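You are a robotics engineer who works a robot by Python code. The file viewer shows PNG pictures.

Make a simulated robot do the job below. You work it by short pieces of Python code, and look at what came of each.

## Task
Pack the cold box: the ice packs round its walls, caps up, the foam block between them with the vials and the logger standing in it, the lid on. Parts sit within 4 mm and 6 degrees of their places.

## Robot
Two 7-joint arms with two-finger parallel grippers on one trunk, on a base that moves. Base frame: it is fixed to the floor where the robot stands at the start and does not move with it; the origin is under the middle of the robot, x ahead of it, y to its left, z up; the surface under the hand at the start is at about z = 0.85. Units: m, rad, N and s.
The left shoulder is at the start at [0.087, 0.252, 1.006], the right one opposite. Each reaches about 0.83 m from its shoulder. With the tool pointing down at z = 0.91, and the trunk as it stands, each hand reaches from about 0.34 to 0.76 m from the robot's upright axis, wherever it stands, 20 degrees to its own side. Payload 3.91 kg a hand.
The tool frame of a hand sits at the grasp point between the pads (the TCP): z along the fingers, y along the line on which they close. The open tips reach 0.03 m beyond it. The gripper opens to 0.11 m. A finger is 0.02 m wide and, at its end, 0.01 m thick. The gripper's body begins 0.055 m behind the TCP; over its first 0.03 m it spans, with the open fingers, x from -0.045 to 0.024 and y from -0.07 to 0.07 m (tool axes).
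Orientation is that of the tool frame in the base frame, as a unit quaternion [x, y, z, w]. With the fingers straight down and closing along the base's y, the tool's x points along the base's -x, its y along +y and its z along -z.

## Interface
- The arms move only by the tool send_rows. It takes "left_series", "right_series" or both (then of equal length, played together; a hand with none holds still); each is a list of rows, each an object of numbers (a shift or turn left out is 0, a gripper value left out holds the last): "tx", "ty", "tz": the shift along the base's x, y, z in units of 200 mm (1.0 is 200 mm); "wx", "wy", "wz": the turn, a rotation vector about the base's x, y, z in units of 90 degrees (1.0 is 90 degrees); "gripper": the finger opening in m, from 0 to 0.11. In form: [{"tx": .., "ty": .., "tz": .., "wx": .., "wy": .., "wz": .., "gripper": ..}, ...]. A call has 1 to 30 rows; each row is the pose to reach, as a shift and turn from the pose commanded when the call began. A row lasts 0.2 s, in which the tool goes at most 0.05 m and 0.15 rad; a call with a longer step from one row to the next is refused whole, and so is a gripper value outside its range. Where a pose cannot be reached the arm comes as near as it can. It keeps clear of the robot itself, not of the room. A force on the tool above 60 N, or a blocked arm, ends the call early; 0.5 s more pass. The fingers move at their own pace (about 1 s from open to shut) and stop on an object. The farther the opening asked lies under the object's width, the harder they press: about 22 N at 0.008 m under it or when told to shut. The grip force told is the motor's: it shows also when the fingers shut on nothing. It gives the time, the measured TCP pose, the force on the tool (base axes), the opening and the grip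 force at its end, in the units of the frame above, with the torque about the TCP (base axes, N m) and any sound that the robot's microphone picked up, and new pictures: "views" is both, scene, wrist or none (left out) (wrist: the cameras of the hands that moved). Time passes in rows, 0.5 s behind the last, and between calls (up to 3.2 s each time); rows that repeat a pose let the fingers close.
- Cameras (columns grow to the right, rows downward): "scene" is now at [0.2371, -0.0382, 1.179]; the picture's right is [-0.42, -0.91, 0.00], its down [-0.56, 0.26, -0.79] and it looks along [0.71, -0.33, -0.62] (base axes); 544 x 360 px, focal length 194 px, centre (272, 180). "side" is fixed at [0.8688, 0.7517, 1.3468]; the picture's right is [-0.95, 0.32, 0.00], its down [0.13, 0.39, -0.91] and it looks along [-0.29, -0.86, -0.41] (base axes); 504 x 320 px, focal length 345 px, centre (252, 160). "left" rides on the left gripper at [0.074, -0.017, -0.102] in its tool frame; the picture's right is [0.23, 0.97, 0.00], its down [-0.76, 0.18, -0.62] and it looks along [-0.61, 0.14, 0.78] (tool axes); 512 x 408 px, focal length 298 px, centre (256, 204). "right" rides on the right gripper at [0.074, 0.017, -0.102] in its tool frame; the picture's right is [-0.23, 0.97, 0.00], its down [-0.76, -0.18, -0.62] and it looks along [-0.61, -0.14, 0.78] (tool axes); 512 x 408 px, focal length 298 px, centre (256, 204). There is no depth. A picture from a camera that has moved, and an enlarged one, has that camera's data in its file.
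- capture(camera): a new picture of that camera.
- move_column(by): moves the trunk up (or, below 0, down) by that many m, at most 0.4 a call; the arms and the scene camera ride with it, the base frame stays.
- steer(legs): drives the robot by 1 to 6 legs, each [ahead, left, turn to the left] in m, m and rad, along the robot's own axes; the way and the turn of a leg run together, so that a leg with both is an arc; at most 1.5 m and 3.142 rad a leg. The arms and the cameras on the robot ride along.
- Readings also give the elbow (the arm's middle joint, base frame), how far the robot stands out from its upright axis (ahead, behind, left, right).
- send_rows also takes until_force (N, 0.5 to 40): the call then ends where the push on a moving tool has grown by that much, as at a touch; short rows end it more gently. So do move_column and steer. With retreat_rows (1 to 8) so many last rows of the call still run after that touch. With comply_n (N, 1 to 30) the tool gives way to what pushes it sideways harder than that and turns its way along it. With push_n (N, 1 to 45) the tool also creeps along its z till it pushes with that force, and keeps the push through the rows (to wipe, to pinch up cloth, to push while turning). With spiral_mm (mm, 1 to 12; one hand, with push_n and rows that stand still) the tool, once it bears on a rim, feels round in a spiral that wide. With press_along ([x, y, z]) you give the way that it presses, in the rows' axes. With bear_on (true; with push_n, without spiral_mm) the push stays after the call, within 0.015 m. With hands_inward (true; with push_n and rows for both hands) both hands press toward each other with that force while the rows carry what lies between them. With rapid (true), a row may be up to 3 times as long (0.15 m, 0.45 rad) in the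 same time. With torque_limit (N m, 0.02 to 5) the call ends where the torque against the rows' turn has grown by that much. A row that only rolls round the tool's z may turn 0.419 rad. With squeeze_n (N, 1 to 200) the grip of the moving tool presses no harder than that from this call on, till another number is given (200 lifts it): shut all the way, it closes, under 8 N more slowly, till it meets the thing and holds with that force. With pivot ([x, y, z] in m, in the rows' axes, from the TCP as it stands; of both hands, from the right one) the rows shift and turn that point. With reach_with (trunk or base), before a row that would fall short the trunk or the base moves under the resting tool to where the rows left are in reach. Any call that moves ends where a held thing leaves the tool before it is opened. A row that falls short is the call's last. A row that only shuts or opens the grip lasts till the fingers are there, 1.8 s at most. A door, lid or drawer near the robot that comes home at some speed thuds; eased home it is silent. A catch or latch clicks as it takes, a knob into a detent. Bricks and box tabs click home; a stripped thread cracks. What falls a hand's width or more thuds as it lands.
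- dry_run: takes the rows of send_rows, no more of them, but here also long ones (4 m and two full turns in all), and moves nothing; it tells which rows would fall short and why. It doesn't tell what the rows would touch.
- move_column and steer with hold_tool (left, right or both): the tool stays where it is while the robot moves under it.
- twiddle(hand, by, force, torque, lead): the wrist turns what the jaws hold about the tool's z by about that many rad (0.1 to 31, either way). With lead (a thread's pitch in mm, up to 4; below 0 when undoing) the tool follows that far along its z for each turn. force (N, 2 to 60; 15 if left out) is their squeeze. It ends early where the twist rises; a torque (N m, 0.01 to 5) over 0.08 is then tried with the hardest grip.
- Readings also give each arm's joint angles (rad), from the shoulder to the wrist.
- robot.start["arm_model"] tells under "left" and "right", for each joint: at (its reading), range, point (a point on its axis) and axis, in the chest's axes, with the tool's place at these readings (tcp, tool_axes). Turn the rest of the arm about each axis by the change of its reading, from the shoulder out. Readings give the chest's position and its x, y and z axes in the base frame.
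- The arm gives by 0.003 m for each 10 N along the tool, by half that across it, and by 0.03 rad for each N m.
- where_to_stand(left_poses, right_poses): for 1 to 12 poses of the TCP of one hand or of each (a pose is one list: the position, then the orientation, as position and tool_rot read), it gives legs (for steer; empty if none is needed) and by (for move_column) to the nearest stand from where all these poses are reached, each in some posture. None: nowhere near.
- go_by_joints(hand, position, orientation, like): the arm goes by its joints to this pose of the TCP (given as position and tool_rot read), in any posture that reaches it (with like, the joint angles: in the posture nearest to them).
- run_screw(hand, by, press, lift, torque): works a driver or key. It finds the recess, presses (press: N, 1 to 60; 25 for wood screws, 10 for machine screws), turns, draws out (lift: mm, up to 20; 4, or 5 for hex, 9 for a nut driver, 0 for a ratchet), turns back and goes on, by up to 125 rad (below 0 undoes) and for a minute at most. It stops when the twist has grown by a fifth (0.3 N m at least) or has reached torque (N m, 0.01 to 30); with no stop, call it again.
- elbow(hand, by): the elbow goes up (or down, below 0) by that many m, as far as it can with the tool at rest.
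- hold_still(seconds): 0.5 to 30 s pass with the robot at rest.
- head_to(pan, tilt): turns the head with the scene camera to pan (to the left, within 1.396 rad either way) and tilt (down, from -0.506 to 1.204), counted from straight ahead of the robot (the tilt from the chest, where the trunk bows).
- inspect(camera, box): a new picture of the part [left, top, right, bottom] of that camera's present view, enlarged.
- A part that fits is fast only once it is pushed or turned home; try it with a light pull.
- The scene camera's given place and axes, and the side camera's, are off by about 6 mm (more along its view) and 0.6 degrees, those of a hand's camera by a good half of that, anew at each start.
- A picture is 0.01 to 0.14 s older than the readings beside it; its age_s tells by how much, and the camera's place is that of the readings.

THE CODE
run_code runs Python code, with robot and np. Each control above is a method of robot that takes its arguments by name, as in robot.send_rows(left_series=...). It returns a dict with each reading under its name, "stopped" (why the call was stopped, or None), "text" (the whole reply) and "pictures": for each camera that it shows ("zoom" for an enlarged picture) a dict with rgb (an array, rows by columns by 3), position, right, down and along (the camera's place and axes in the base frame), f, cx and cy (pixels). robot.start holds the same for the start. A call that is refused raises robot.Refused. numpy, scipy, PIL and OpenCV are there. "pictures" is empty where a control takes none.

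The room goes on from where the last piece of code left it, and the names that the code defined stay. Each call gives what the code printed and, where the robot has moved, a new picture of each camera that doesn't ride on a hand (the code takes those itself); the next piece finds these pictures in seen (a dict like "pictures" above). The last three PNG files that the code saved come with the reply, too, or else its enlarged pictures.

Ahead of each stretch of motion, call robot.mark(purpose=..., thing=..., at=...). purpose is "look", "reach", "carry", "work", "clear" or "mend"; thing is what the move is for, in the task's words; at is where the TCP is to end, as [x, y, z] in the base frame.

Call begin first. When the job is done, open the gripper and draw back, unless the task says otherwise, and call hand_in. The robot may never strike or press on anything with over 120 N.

Request:
begin()

```text
The code runs in /workdir/runs/start0.
time: 0.0
left_position: [0.4309, 0.0379, 1.1203]
left_tool_rot: [-0.001, 1.0, -0.001, 0.0]
left_force: [0.5, -0.8, -0.1]
left_wrist_torque: [0.01, -0.02, -0.02]
left_opening: 0.11
left_finger_force: 0.1
left_joint angles: [2.667, 0.246, -1.23, 1.515, 2.058, -2.011, 1.464]
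left_elbow: [0.3766, 0.305, 1.1659]
right_position: [0.3299, -0.2782, 1.2495]
right_tool_rot: [0.0, 1.0, 0.001, 0.0]
right_force: [-0.4, -0.3, -0.1]
right_wrist_torque: [0.01, -0.01, 0.02]
right_opening: 0.1097
right_finger_force: 0.0
right_joint angles: [0.597, 2.503, 0.799, 1.553, -0.497, 2.011, -2.468]
right_elbow: [0.1119, -0.4335, 1.2855]
trunk travel left (down, up): [-0.265, 0.249]
robot x, y, heading: [0.0008, 0.0017, -0.003]
stands out: [0.48, 0.32, 0.377, 0.515]
chest position: [0.0701, 0.0017, 1.0171]
chest axes: [[0.8148, 0.0, -0.5797], [0.0, 1.0, 0.0], [0.5797, 0.0, 0.8148]]
head pan, tilt: [-0.433, 0.667]
at 0 s; pictures: scene, side
```

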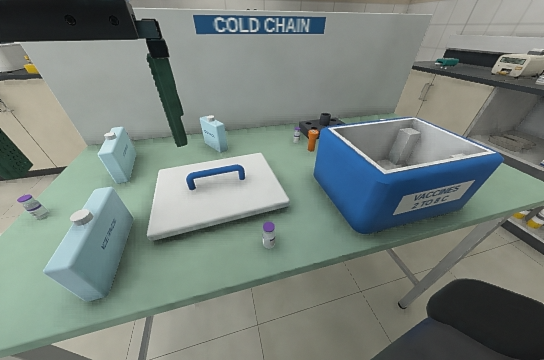

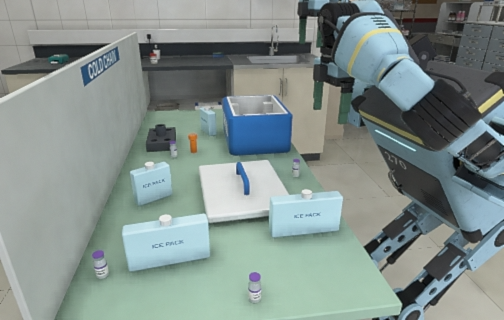

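```python
import numpy as np, cv2
from PIL import Image
print(robot.start.keys())
print(robot.start['arm_model'])
def save(p,name,scale=1):
    im=Image.fromarray(np.asarray(p['rgb']).astype(np.uint8))
    if scale!=1: im=im.resize((int(im.width*scale),int(im.height*scale)),Image.LANCZOS)
    im.save(name)
for c in ['scene','side','left','right']:
    r=robot.capture(camera=c); p=r['pictures'][c]
    print(c,{k:v for k,v in p.items() if k!='rgb'})
    globals()['p0_'+c]=p
save(p0_left,'l.png',1.5);save(p0_right,'r.png',1.5);save(p0_scene,'s.png',2.5)
```

```text
dict_keys(['stopped', 'text', 'time', 'left_position', 'left_tool_rot', 'left_force', 'left_wrist_torque', 'left_opening', 'left_finger_force', 'left_joint angles', 'left_elbow', 'right_position', 'right_tool_rot', 'right_force', 'right_wrist_torque', 'right_opening', 'right_finger_force', 'right_joint angles', 'right_elbow', 'trunk travel left (down, up)', 'robot x, y, heading', 'stands out', 'chest position', 'chest axes', 'head pan, tilt', 'pictures', 'arm_model'])
{'left': {'at': [2.66704, 0.24522, -1.23011, 1.51407, 2.05687, -2.0101, 1.46398], 'range': [[-1.15192, 2.96706], [-0.40143, 2.56563], [-2.56563, 2.56563], [0.03491, 2.51327], [-2.86234, 2.86234], [-2.00713, 2.00713], [-3.00197, 3.00197]], 'point': [[0.02, 0.182, 0.0], [0.02, 0.252, 0.0], [0.0643, 0.2762, 0.0862], [0.1617, 0.3054, 0.2979], [0.1589, 0.2258, 0.3629], [0.1239, 0.038, 0.4474], [0.1558, 0.0379, 0.4026]], 'axis': [[0.0, -1.0, 0.0], [-0.8895, 0.0, 0.4569], [-0.4432, -0.2428, -0.8629], [0.8755, -0.3242, -0.3585], [0.1673, 0.8991, -0.4045], [-0.8099, -0.1086, -0.5764], [-0.58, 0.0014, 0.8146]], 'slides': [False, False, False, False, False, False, False], 'tcp': [0.2341, 0.0377, 0.2926], 'tool_axes': [[-0.8146, -0.0021, -0.58], [-0.0009, 1.0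, -0.0024], [0.58, -0.0014, -0.8146]]}, 'right': {'at': [0.59638, 2.50298, 0.79866, 1.55369, -0.49672, 2.00992, -2.46737], 'range': [[-1.15192, 2.96706], [-0.40143, 2.56563], [-2.56563, 2.56563], [0.03491, 2.51327], [-2.86234, 2.86234], [-2.00713, 2.00713], [-3.00197, 3.00197]], 'point': [[0.02, -0.182, 0.0], [0.02, -0.252, 0.0], [-0.025, -0.3115, 0.0663], [-0.12, -0.4331, 0.2435], [-0.1013, -0.3957, 0.3373], [-0.0324, -0.2777, 0.4954], [-0.0005, -0.2777, 0.4505]], 'axis': [[0.0, -1.0, 0.0], [-0.8274, 0.0, -0.5616], [-0.451, -0.5961, 0.6644], [-0.8263, 0.5601, -0.0584], [0.3296, 0.565, 0.7564], [-0.5088, 0.7812, -0.3618], [0.5797, 0.0002, -0.8148]], 'slides': [False, False, False, False, False, False, False], 'tcp': [0.0777, -0.2777, 0.3405], 'tool_axes': [[-0.8148, -0.0001, -0.5797], [-0.0001, 1.0, 0.0001], [0.5797, 0.0002, -0.8148]]}}
scene {'position': array([ 0.2371, -0.0382,  1.179 ]), 'right': array([-0.4202, -0.9074,  0.    ]), 'down': array([-0.5616,  0.26  , -0.7855]), 'along': array([ 0.7128, -0.3301, -0.6188]), 'f': 194.2, 'cx': 272.0, 'cy': 180.0, 'age_s': 0.041}
side {'position': array([0.8688, 0.7517, 1.3468]), 'right': array([-0.9488,  0.3159,  0.    ]), 'down': array([ 0.1304,  0.3917, -0.9108]), 'along': array([-0.2877, -0.8642, -0.4129]), 'f': 344.9, 'cx': 252.0, 'cy': 160.0, 'age_s': 0.053}
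left {'position': array([0.3578, 0.0197, 1.2209]), 'right': array([-0.2303,  0.9731, -0.0019]), 'down': array([0.7613, 0.1814, 0.6224]), 'along': array([ 0.6061,  0.1419, -0.7827]), 'f': 297.9, 'cx': 256.0, 'cy': 204.0, 'age_s': 0.046}
right {'position': array([ 0.258 , -0.2596,  1.3513]), 'right': array([ 0.227 ,  0.9739, -0.0012]), 'down': array([ 0.7628, -0.1771,  0.622 ]), 'along': array([ 0.6055, -0.142 , -0.7831]), 'f': 297.9, 'cx': 256.0, 'cy': 204.0, 'age_s': 0.052}
at 0 s; pictures: l.png, r.png, s.png
```

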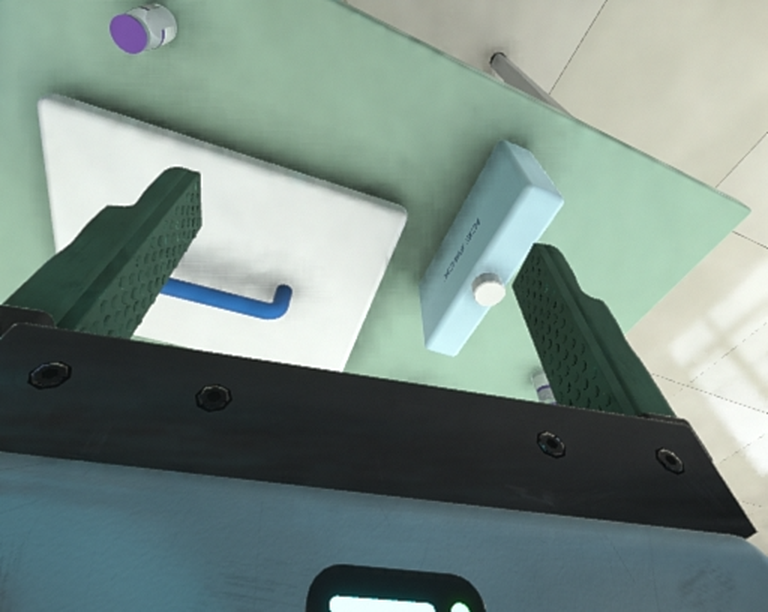

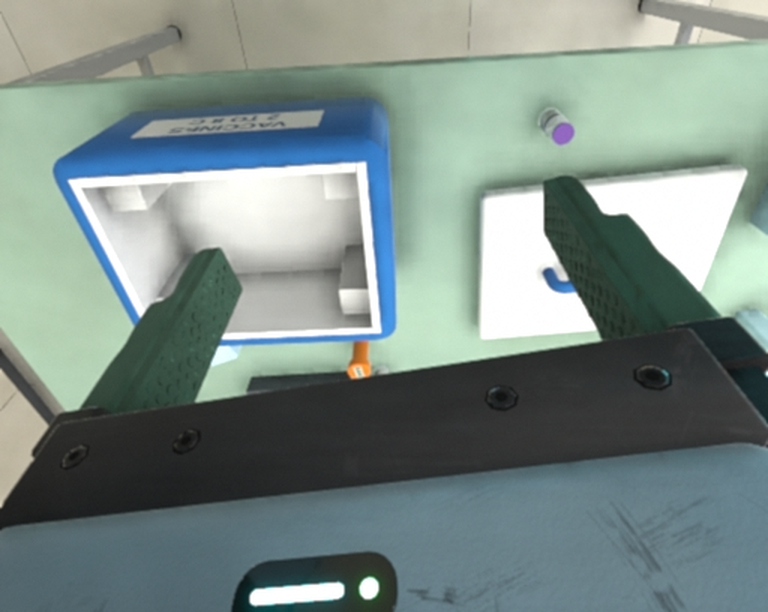

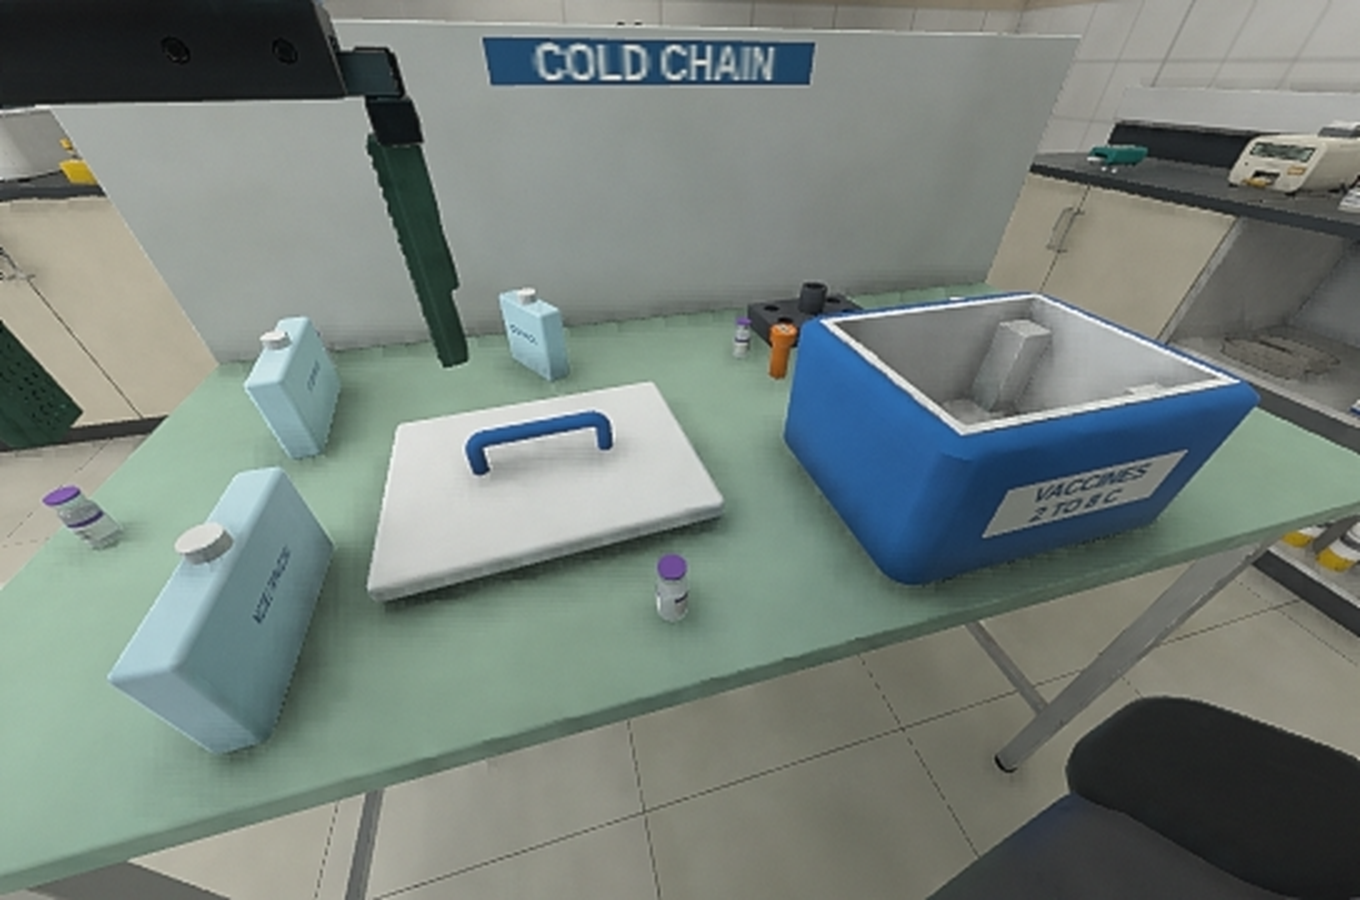

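```python
Z={}
def zoom(cam,box,name,show=True):
    r=robot.inspect(camera=cam,box=box); p=r['pictures']['zoom']; Z[name]=p
    if show: save(p,name+'.png')
    print(name,p['rgb'].shape,p['f'],p['cx'],p['cy'])
    return p
zoom('side',[130,80,310,190],'a')
zoom('side',[80,150,280,320],'b')
zoom('side',[190,140,370,260],'c')
```

```text
a (320, 504, 3) 965.7 341.6 230.0
b (320, 504, 3) 649.2 387.5 18.8
c (320, 504, 3) 919.8 177.3 53.3
at 0 s; pictures: a.png, b.png, c.png
```

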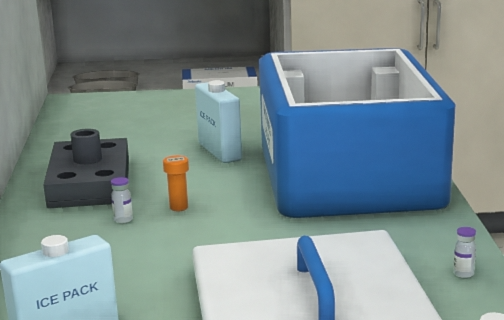

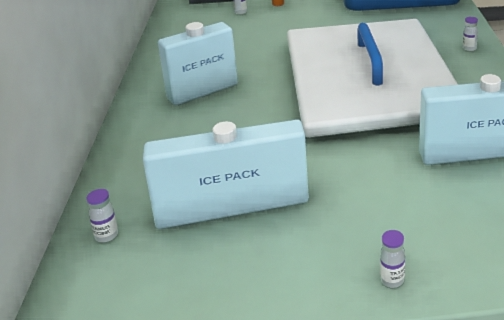

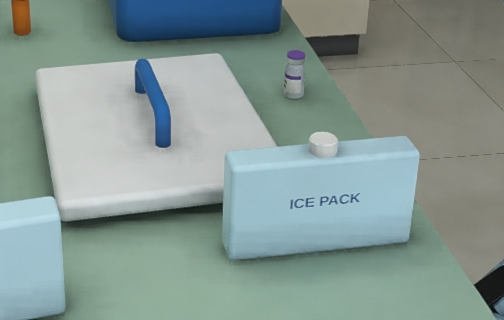

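```python
SZ={'scene':(544,360),'side':(504,320),'left':(512,408),'right':(512,408)}
def mosaic(cam,k=4,region=None):
    W,H=SZ[cam]; w,h=W//k,H//k
    base=robot.capture(camera=cam)['pictures'][cam]
    out=cv2.resize(np.asarray(base['rgb']).astype(np.uint8),(W*k,H*k),interpolation=cv2.INTER_CUBIC)
    for i in range(k):
        for j in range(k):
            b=[i*w,j*h,(i+1)*w,(j+1)*h]
            if region is not None and (b[2]<=region[0] or b[0]>=region[2] or b[3]<=region[1] or b[1]>=region[3]): continue
            p=robot.inspect(camera=cam,box=b)['pictures']['zoom']
            assert abs(p['f']/base['f']-k)<0.01,(p['f'],base['f'])
            ox=base['cx']*k-p['cx']; oy=base['cy']*k-p['cy']
            assert abs(ox-i*W)<0.6 and abs(oy-j*H)<0.6,(ox,oy,i,j)
            out[j*H:(j+1)*H,i*W:(i+1)*W]=p['rgb']
    m=dict(base); m['rgb']=out; m['f']=base['f']*k; m['cx']=base['cx']*k; m['cy']=base['cy']*k; m['cam']=cam; m['k']=k
    return m
M={}
for c in ['scene','side','right','left']:
    M[c+'0']=mosaic(c,4)
save(M['scene0'],'s.png');save(M['side0'],'d.png');save(M['right0'],'r.png')
```

```text
at 0 s; pictures: none, as the robot has not moved
```

View /workdir/runs/start0/s.png

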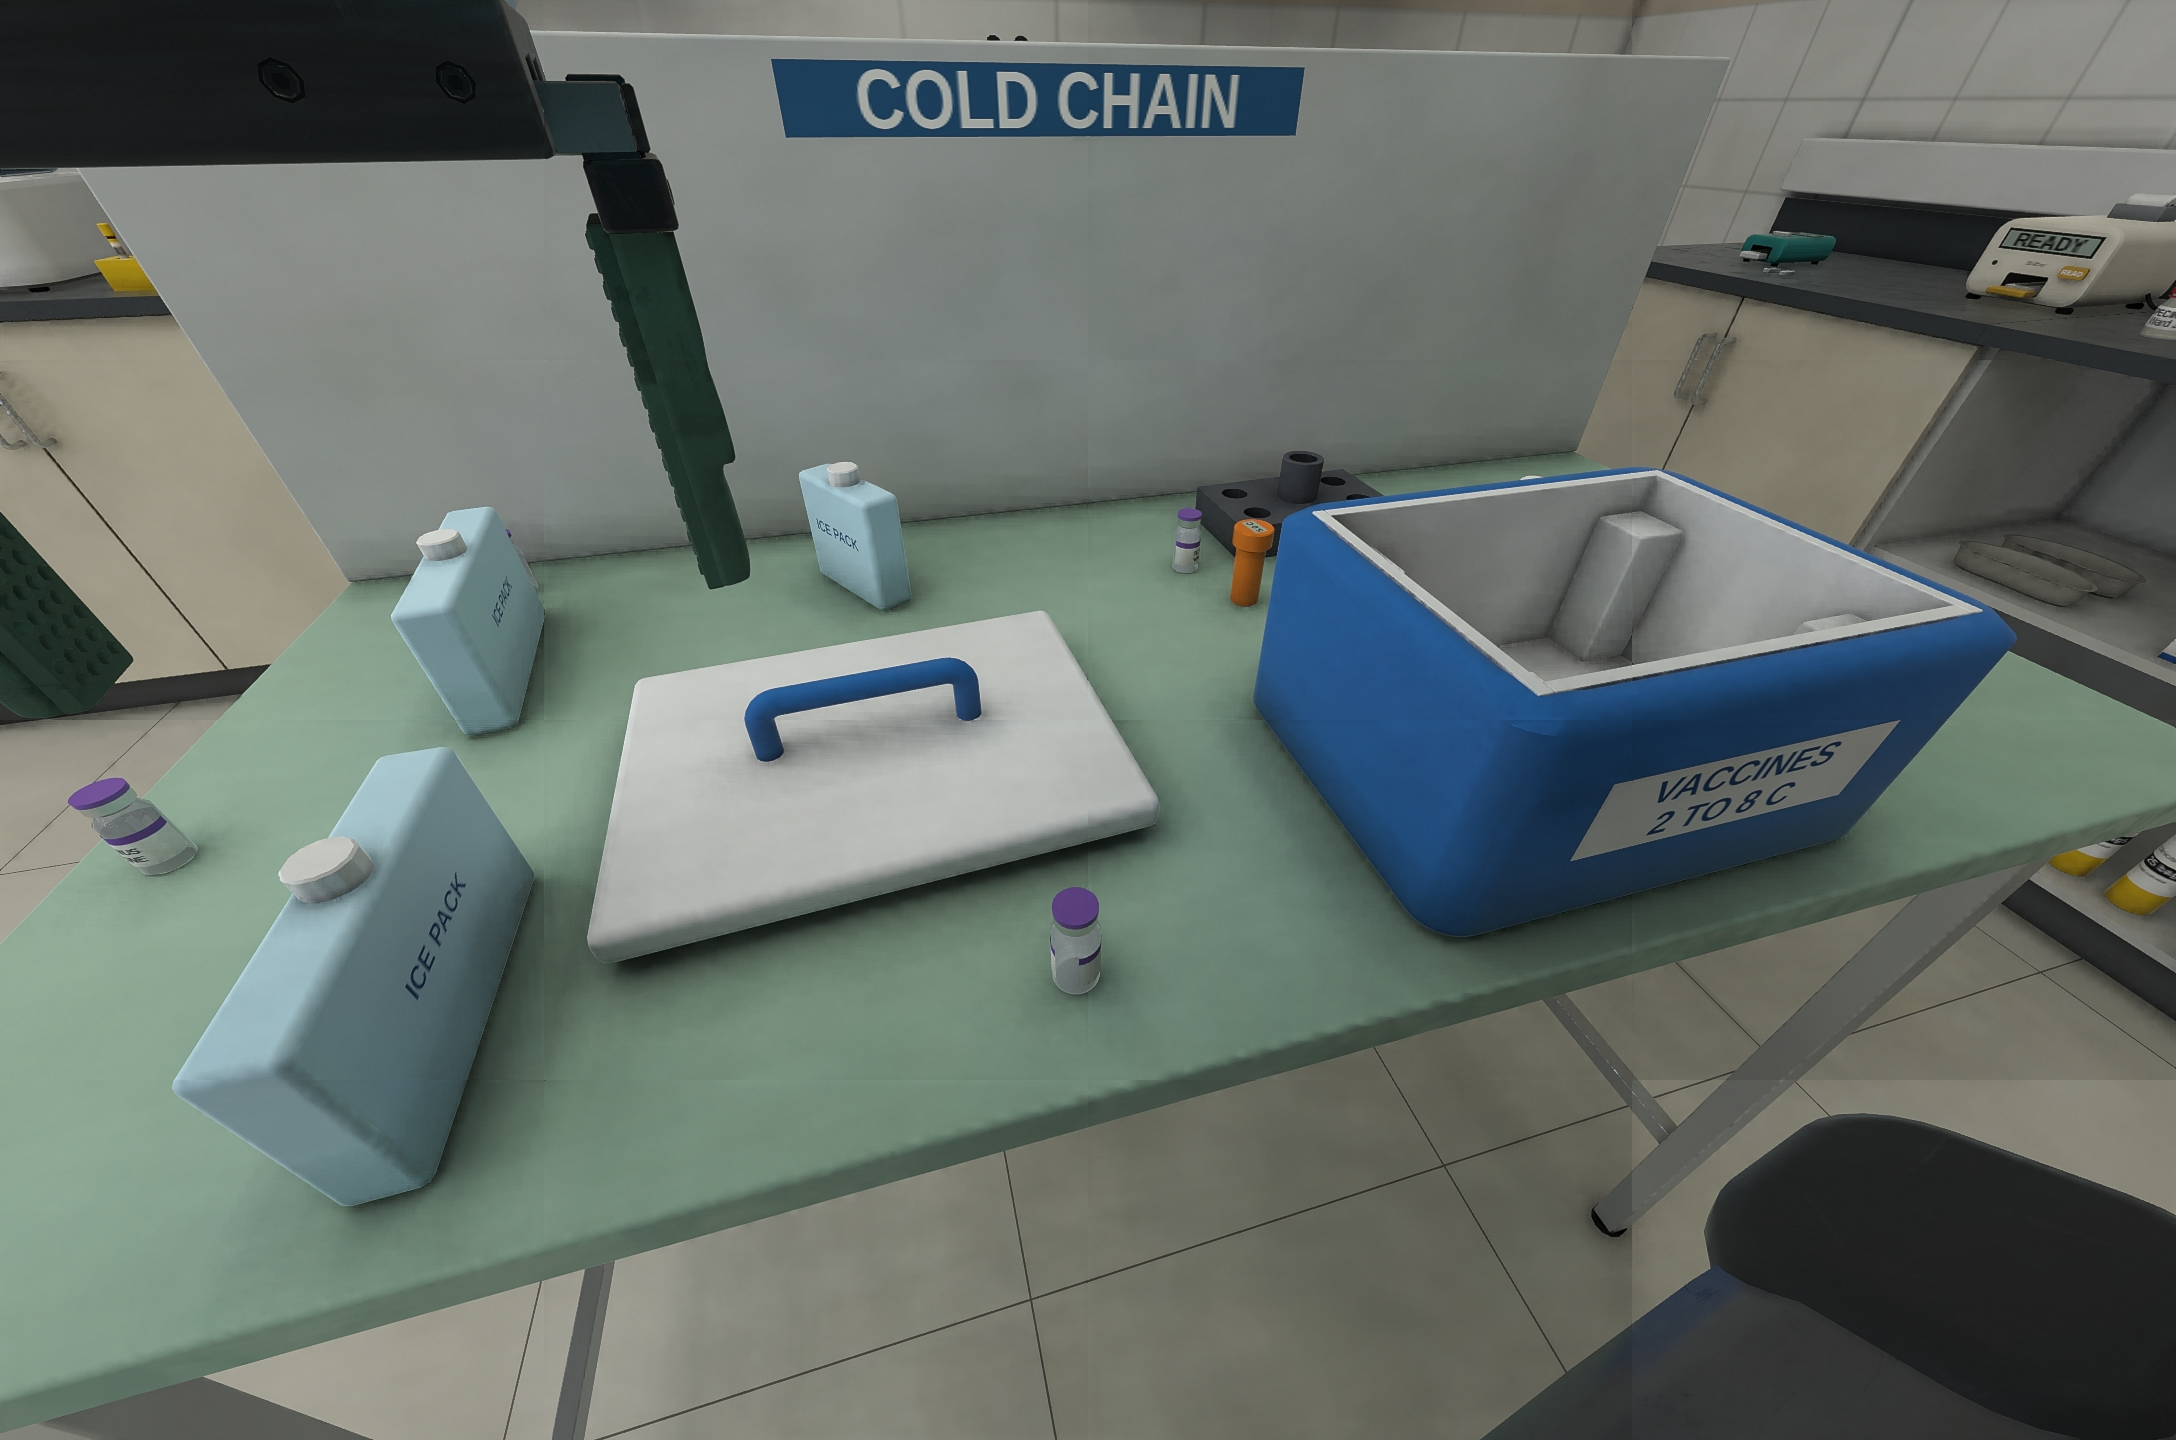

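View /workdir/runs/start0/d.png

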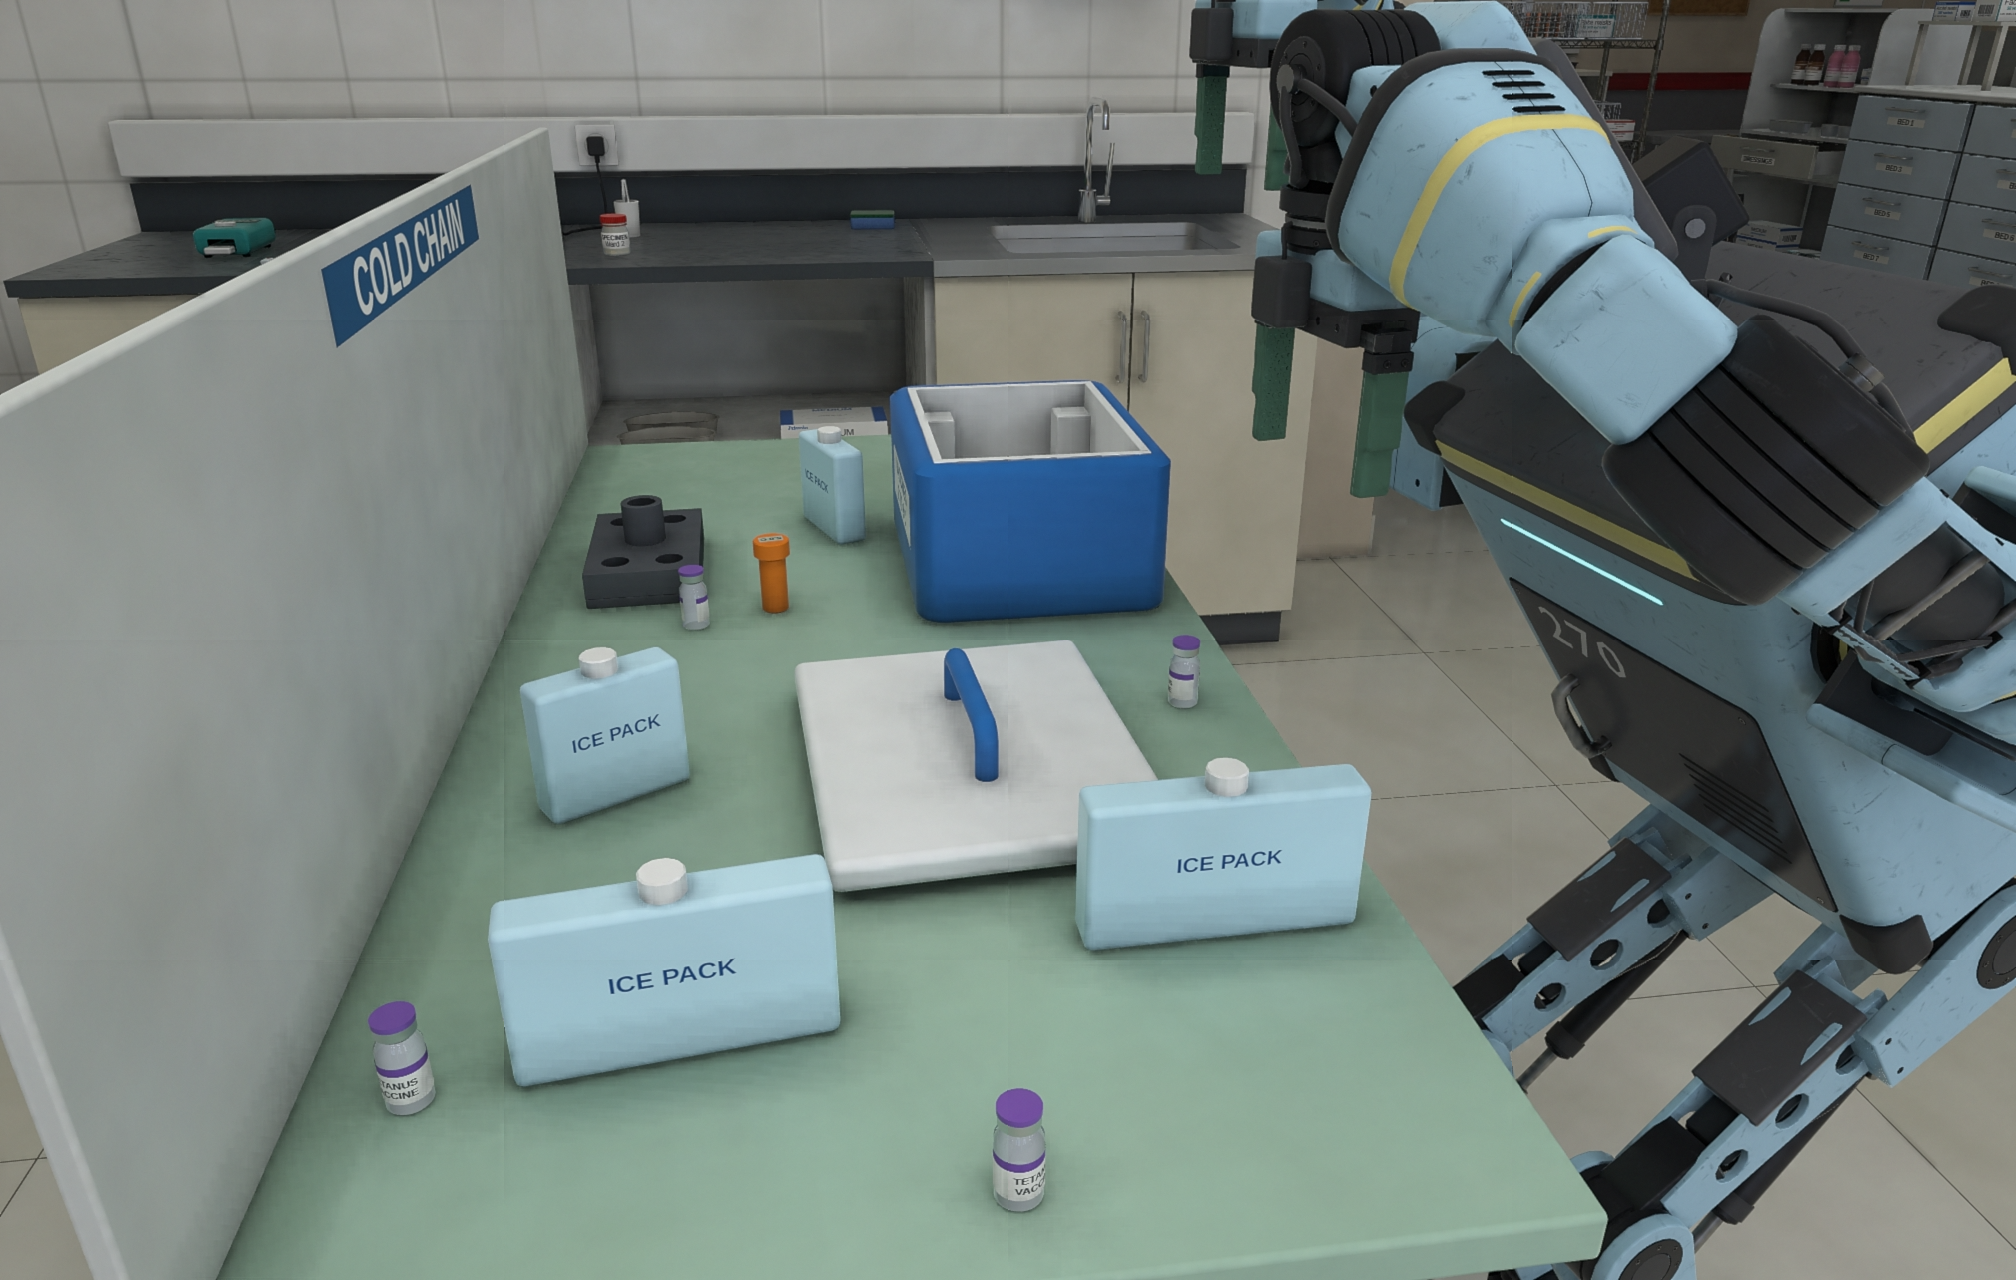

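View /workdir/runs/start0/r.png

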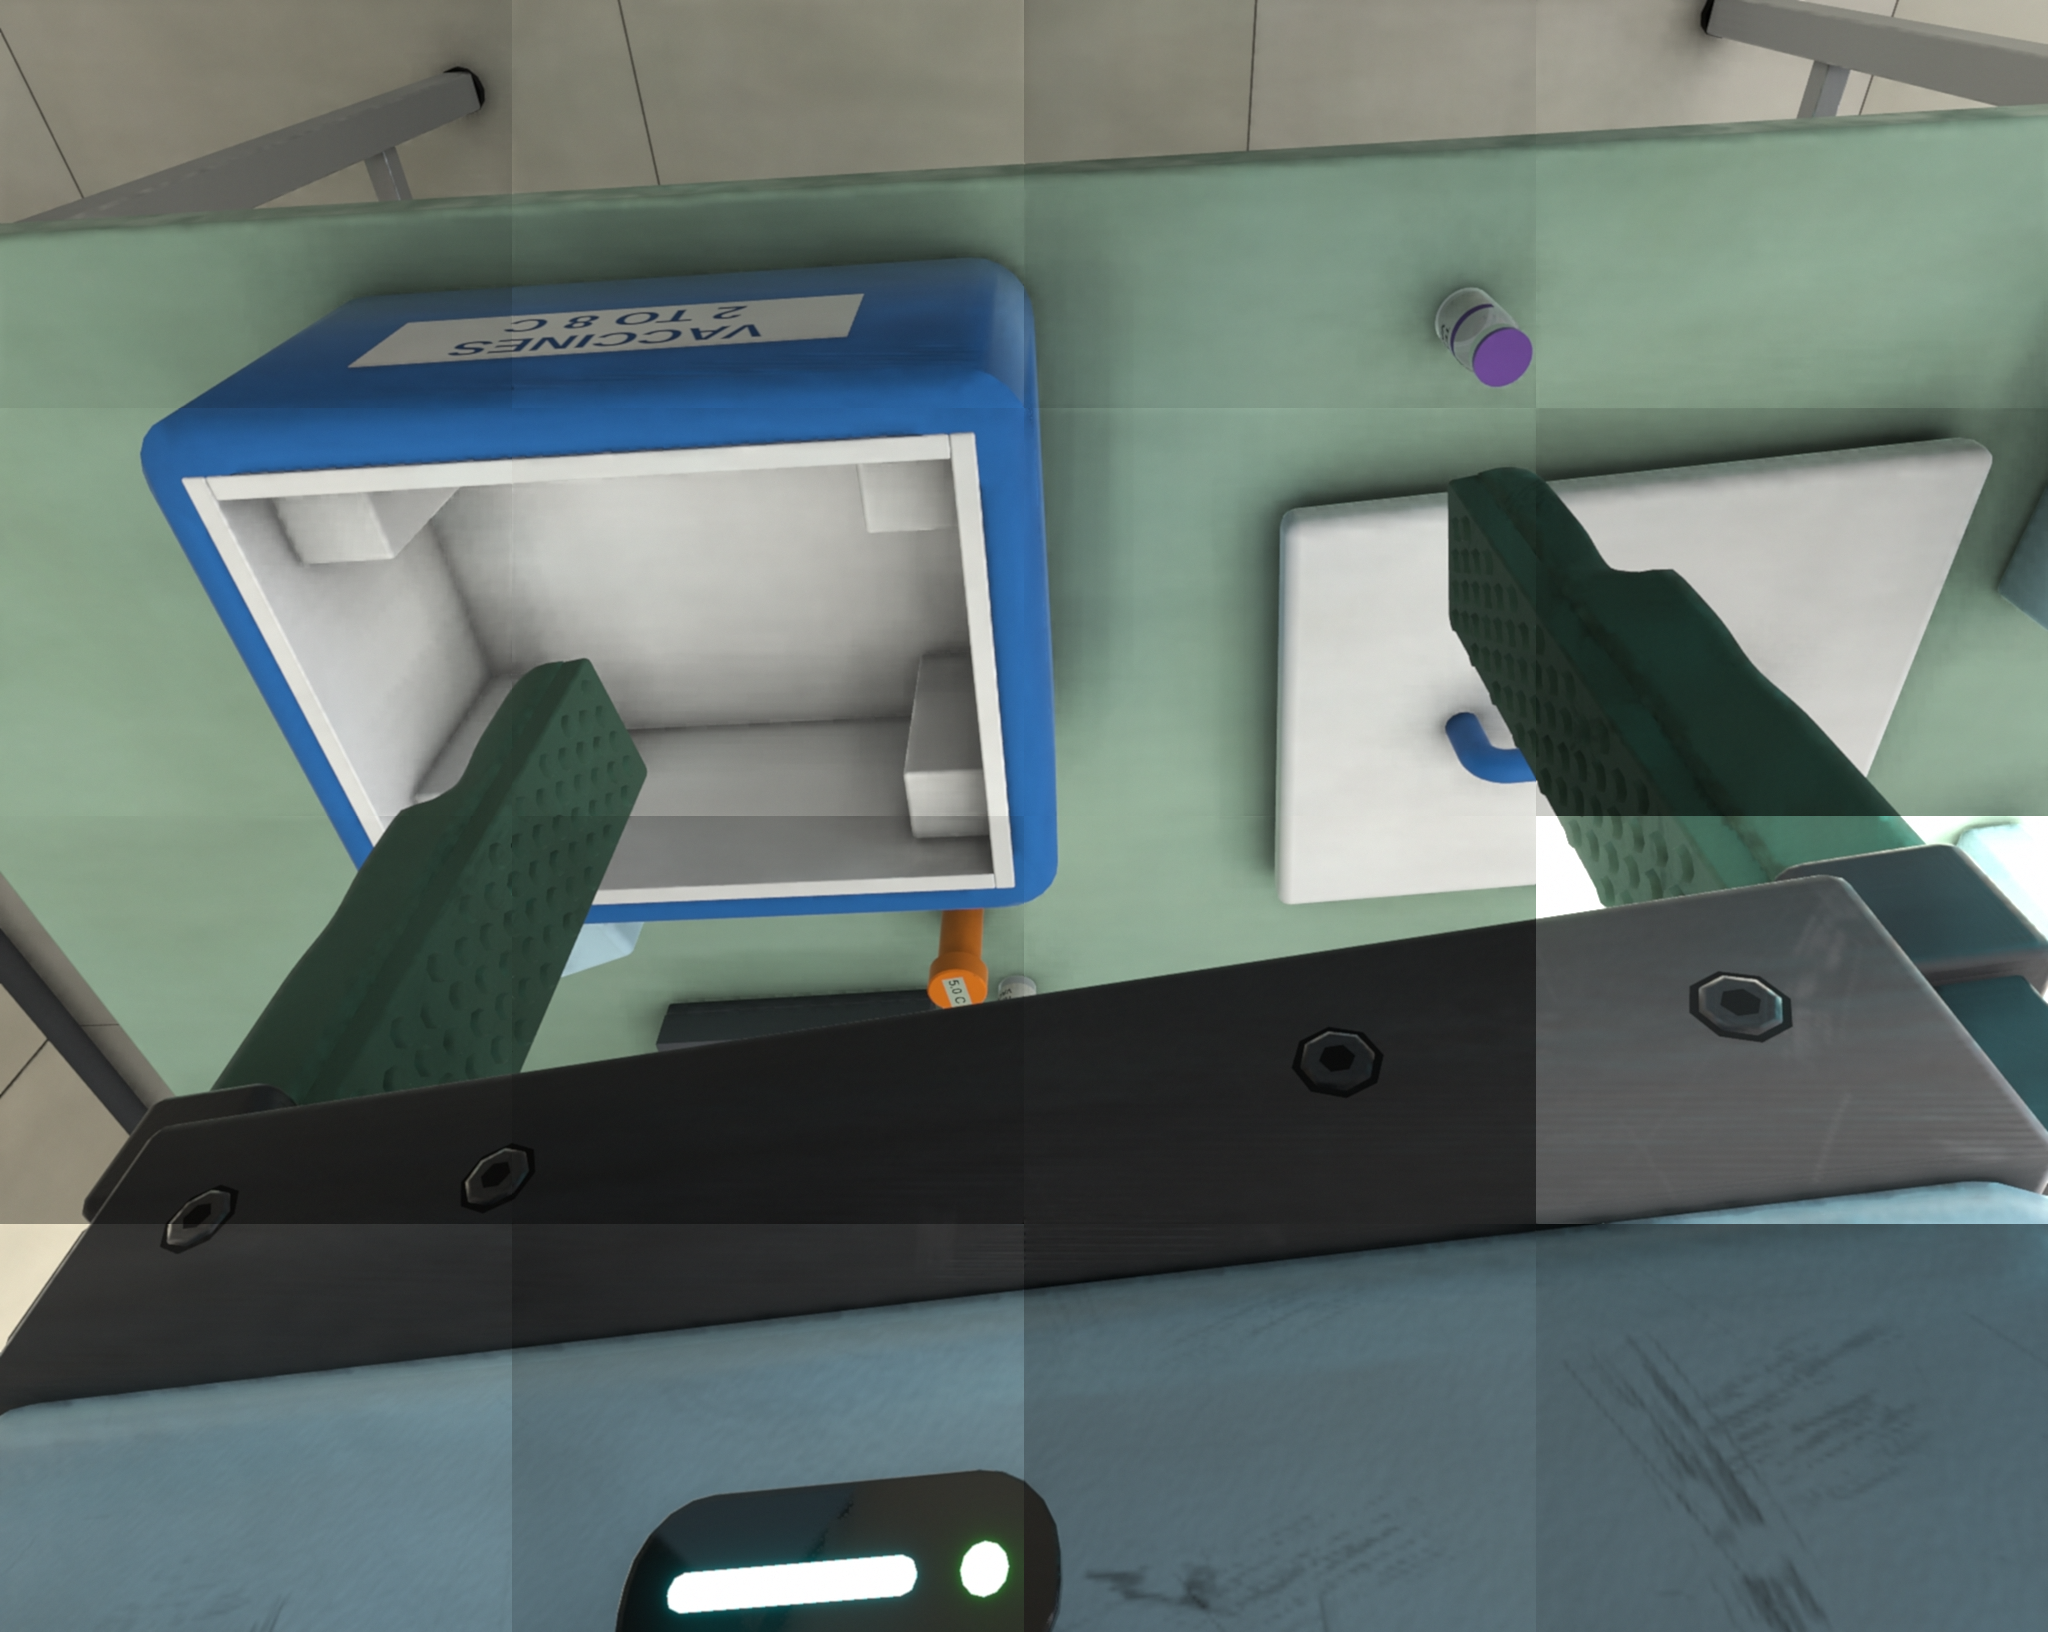

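```python
Image.fromarray(M['left0']['rgb'][:1200]).save('l.png')
def ray(p,u,v):
    d=np.array(p['along'])+np.array(p['right'])*(u-p['cx'])/p['f']+np.array(p['down'])*(v-p['cy'])/p['f']
    return np.array(p['position']),d/np.linalg.norm(d)
def onz(p,u,v,z):
    o,d=ray(p,u,v); return o+d*(z-o[2])/d[2]
def proj(p,X):
    X=np.asarray(X,float)-p['position']; z=X@p['along']
    return np.stack([p['cx']+p['f']*(X@p['right'])/z,p['cy']+p['f']*(X@p['down'])/z],-1)
def tri(obs):
    A=np.zeros((3,3));b=np.zeros(3);R=[]
    for p,u,v in obs:
        o,d=ray(p,u,v);P=np.eye(3)-np.outer(d,d);A+=P;b+=P@o;R.append((o,P))
    X=np.linalg.solve(A,b); return X,[round(float(np.linalg.norm(P@(X-o)))*1000,1) for o,P in R]
np.set_printoptions(precision=4,suppress=True,linewidth=150)
S,D,R_=M['scene0'],M['side0'],M['right0']
print(tri([(S,1075,905),(D,1186,641),(R_,1502,357)]))
print(tri([(S,1541,696),(D,1150,453),(R_,974,433)]))
print(tri([(S,1312,512),(D,934,462),(R_,1014,886)]))
print(tri([(S,1983,610),(D,1092,382),(R_,182,479)]))
```

```text
(array([ 0.4332, -0.1226,  0.908 ]), [0.9, 0.4, 0.8])
(array([ 0.3855, -0.305 ,  0.9985]), [2.0, 2.8, 1.6])
(array([ 0.5699, -0.3366,  0.9973]), [2.2, 4.8, 3.4])
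(array([ 0.3451, -0.5453,  1.0004]), [4.1, 3.8, 3.1])
at 0 s; pictures: none, as the robot has not moved
```

View /workdir/runs/start0/l.png

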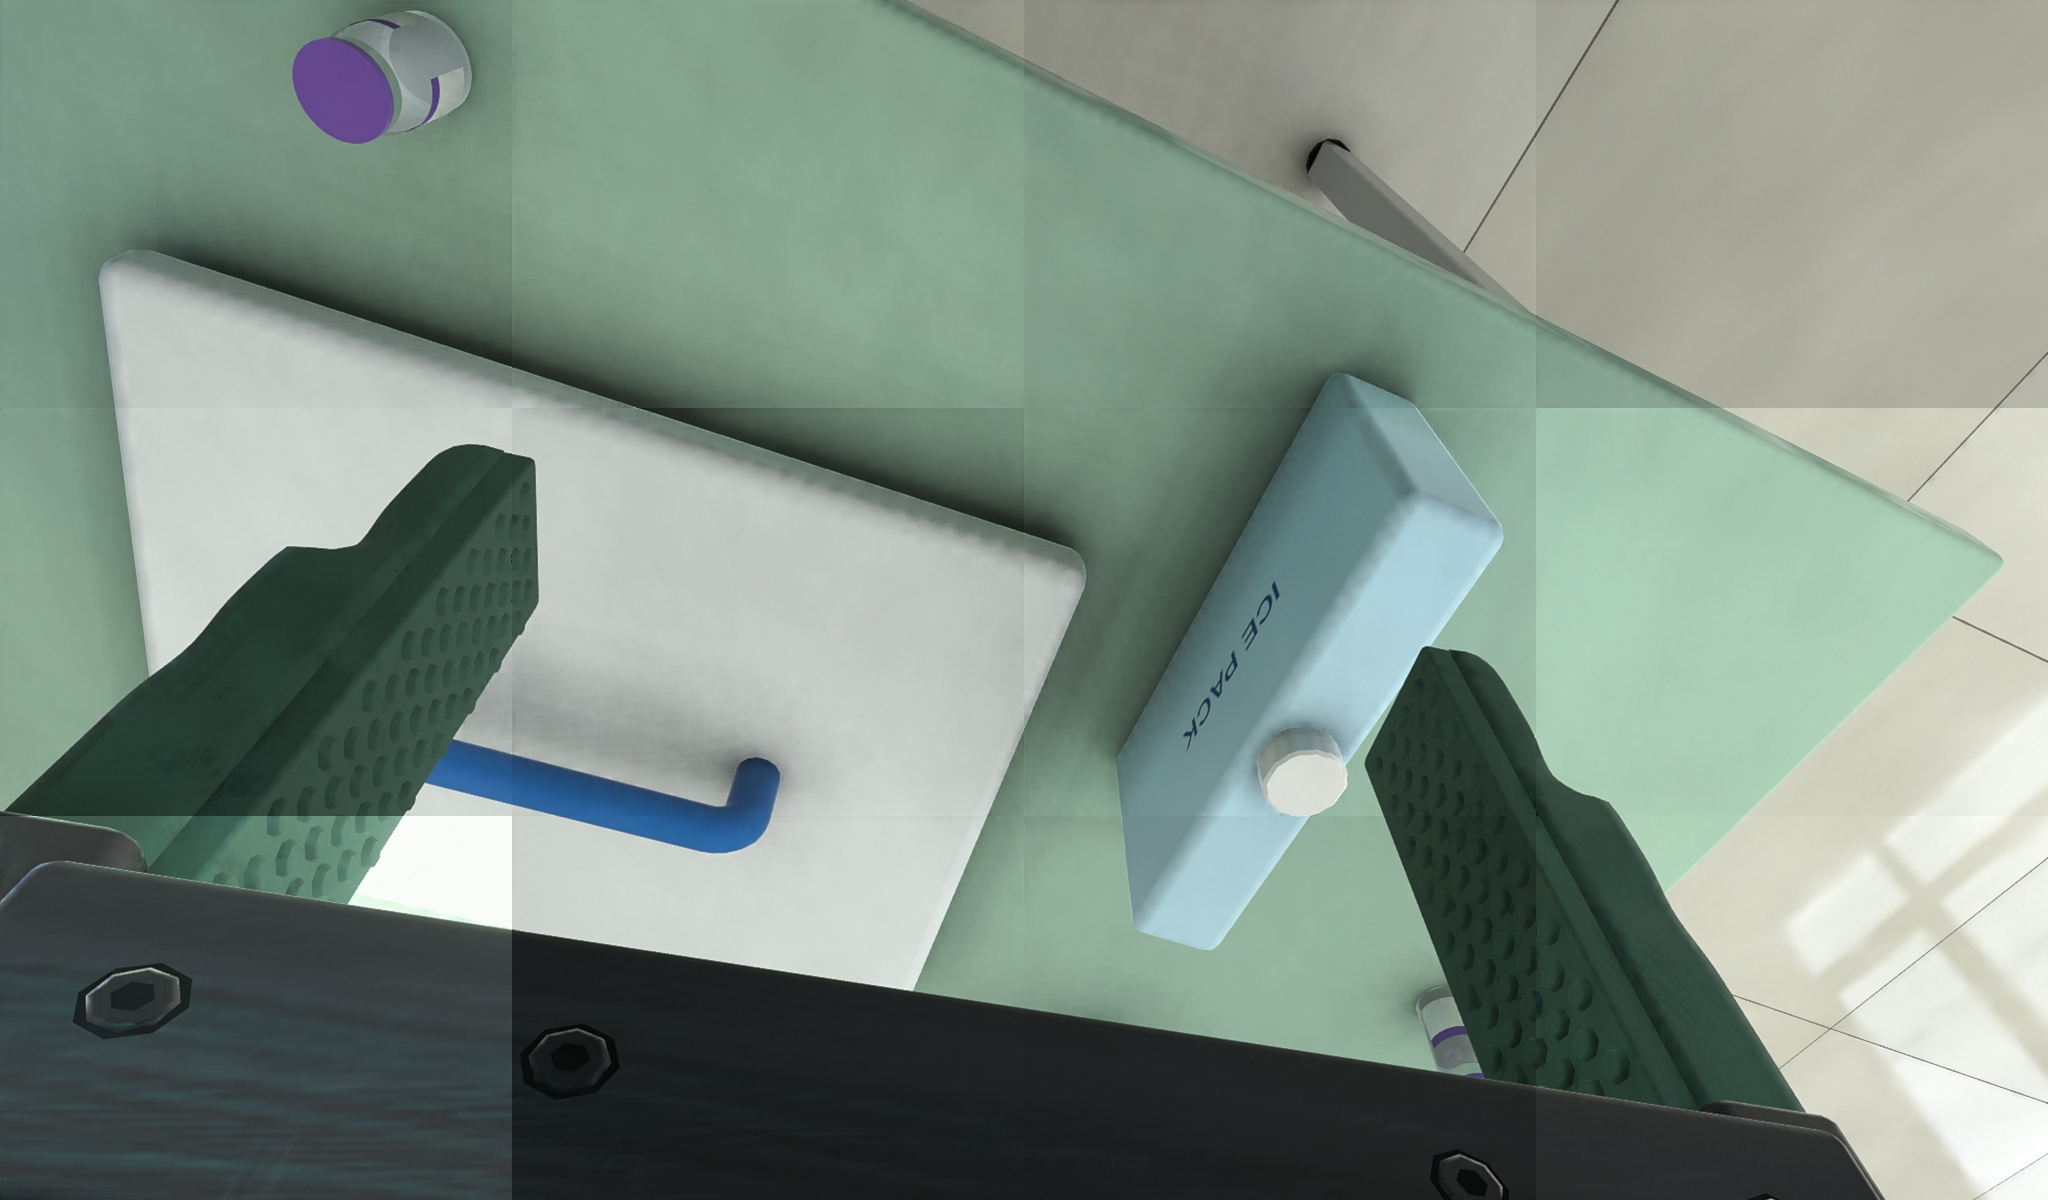

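```python
L_=M['left0']
pts={'V1':[(S,1075,905),(D,1186,641),(R_,1502,357),(L_,343,91)],
'V2':[(S,1189,513),(D,691,570)],'V3':[(S,98,792),(D,1019,1105)],
'LOG':[(S,1254,526),(D,771,540),(R_,957,989)],
'A':[(S,320,860),(D,1227,769),(L_,1307,783)],'B':[(S,438,539),(D,661,873)],'C':[(S,843,467),(D,598,657)],'Dd':[(S,1533,480),(D,829,431)],
'F':[(S,1302,457),(D,641,501)],'b4':[(S,1660,471),(D,907,388)],'tablecorner':[(L_,2002,560),(D,1605,1213)],
'wallbl':[(S,1578,451),(D,588,446)],'walltop':[(S,1729,58),(D,547,129)]}
for k,o in pts.items(): print(k,*tri(o))
print('V4',onz(D,392,1016,0.908))
print('wall', onz(S,350,582,.85),onz(D,220,1279,.85))
print('edge',onz(S,0,1400,.85),onz(S,2170,775,.85),onz(S,2010,652,.85))
def crop(m,box,name,sc=2,pts=None,lines=None):
    x0,y0,x1,y1=box
    im=cv2.resize(m['rgb'][y0:y1,x0:x1],None,fx=sc,fy=sc,interpolation=cv2.INTER_CUBIC)
    T=lambda X:(proj(m,X)-[x0,y0])*sc-0.5
    if lines is not None:
        for l in lines:
            q=T(np.array(l)); cv2.polylines(im,[np.round(q*16).astype(np.int32)],False,(255,0,0),1,cv2.LINE_AA,4)
    if pts is not None:
        for X in pts:
            q=T(X); cv2.drawMarker(im,(int(round(q[0])),int(round(q[1]))),(255,0,0),cv2.MARKER_CROSS,12,1)
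    if name: Image.fromarray(im).save(name)
    return im
p=zoom('side',[135,110,219,163],'a',False); save(p,'a.png',2)
p=zoom('scene',[270,100,360,160],'b',False); save(p,'b.png',2)
```

```text
V1 [ 0.4329 -0.1225  0.9079] [1.3, 0.5, 0.4, 1.1]
V2 [ 0.7774 -0.3849  0.9081] [2.9, 2.9]
V3 [0.7141 0.3014 0.9029] [0.4, 0.4]
LOG [ 0.7028 -0.3996  0.9206] [1.6, 4.9, 5.2]
A [0.5346 0.1412 0.9565] [2.0, 0.7, 1.4]
B [0.8497 0.1499 0.9568] [1.3, 1.3]
C [ 0.8647 -0.1172  0.9588] [1.4, 1.4]
Dd [ 0.6135 -0.5809  0.9633] [3.5, 3.5]
F [ 0.8056 -0.5215  0.9284] [4.2, 4.2]
b4 [ 0.531  -0.5835  0.9988] [4.6, 4.6]
tablecorner [0.4608 0.3918 0.8434] [1.7, 1.7]
wallbl [ 0.8392 -0.9692  0.8589] [5.0, 5.0]
walltop [ 0.8407 -0.9698  1.2227] [7.5, 7.5]
V4 [0.9826 0.1554 0.908 ]
wall [1.069  0.2953 0.85  ] [1.0561 0.238  0.85  ]
edge [0.441 0.256 0.85 ] [ 0.2799 -0.8068  0.85  ] [ 0.3945 -0.8935  0.85  ]
a (320, 504, 3) 2069.4 702.0 301.0
b (360, 544, 3) 1165.2 14.0 480.0
at 0 s; pictures: a.png, b.png
```

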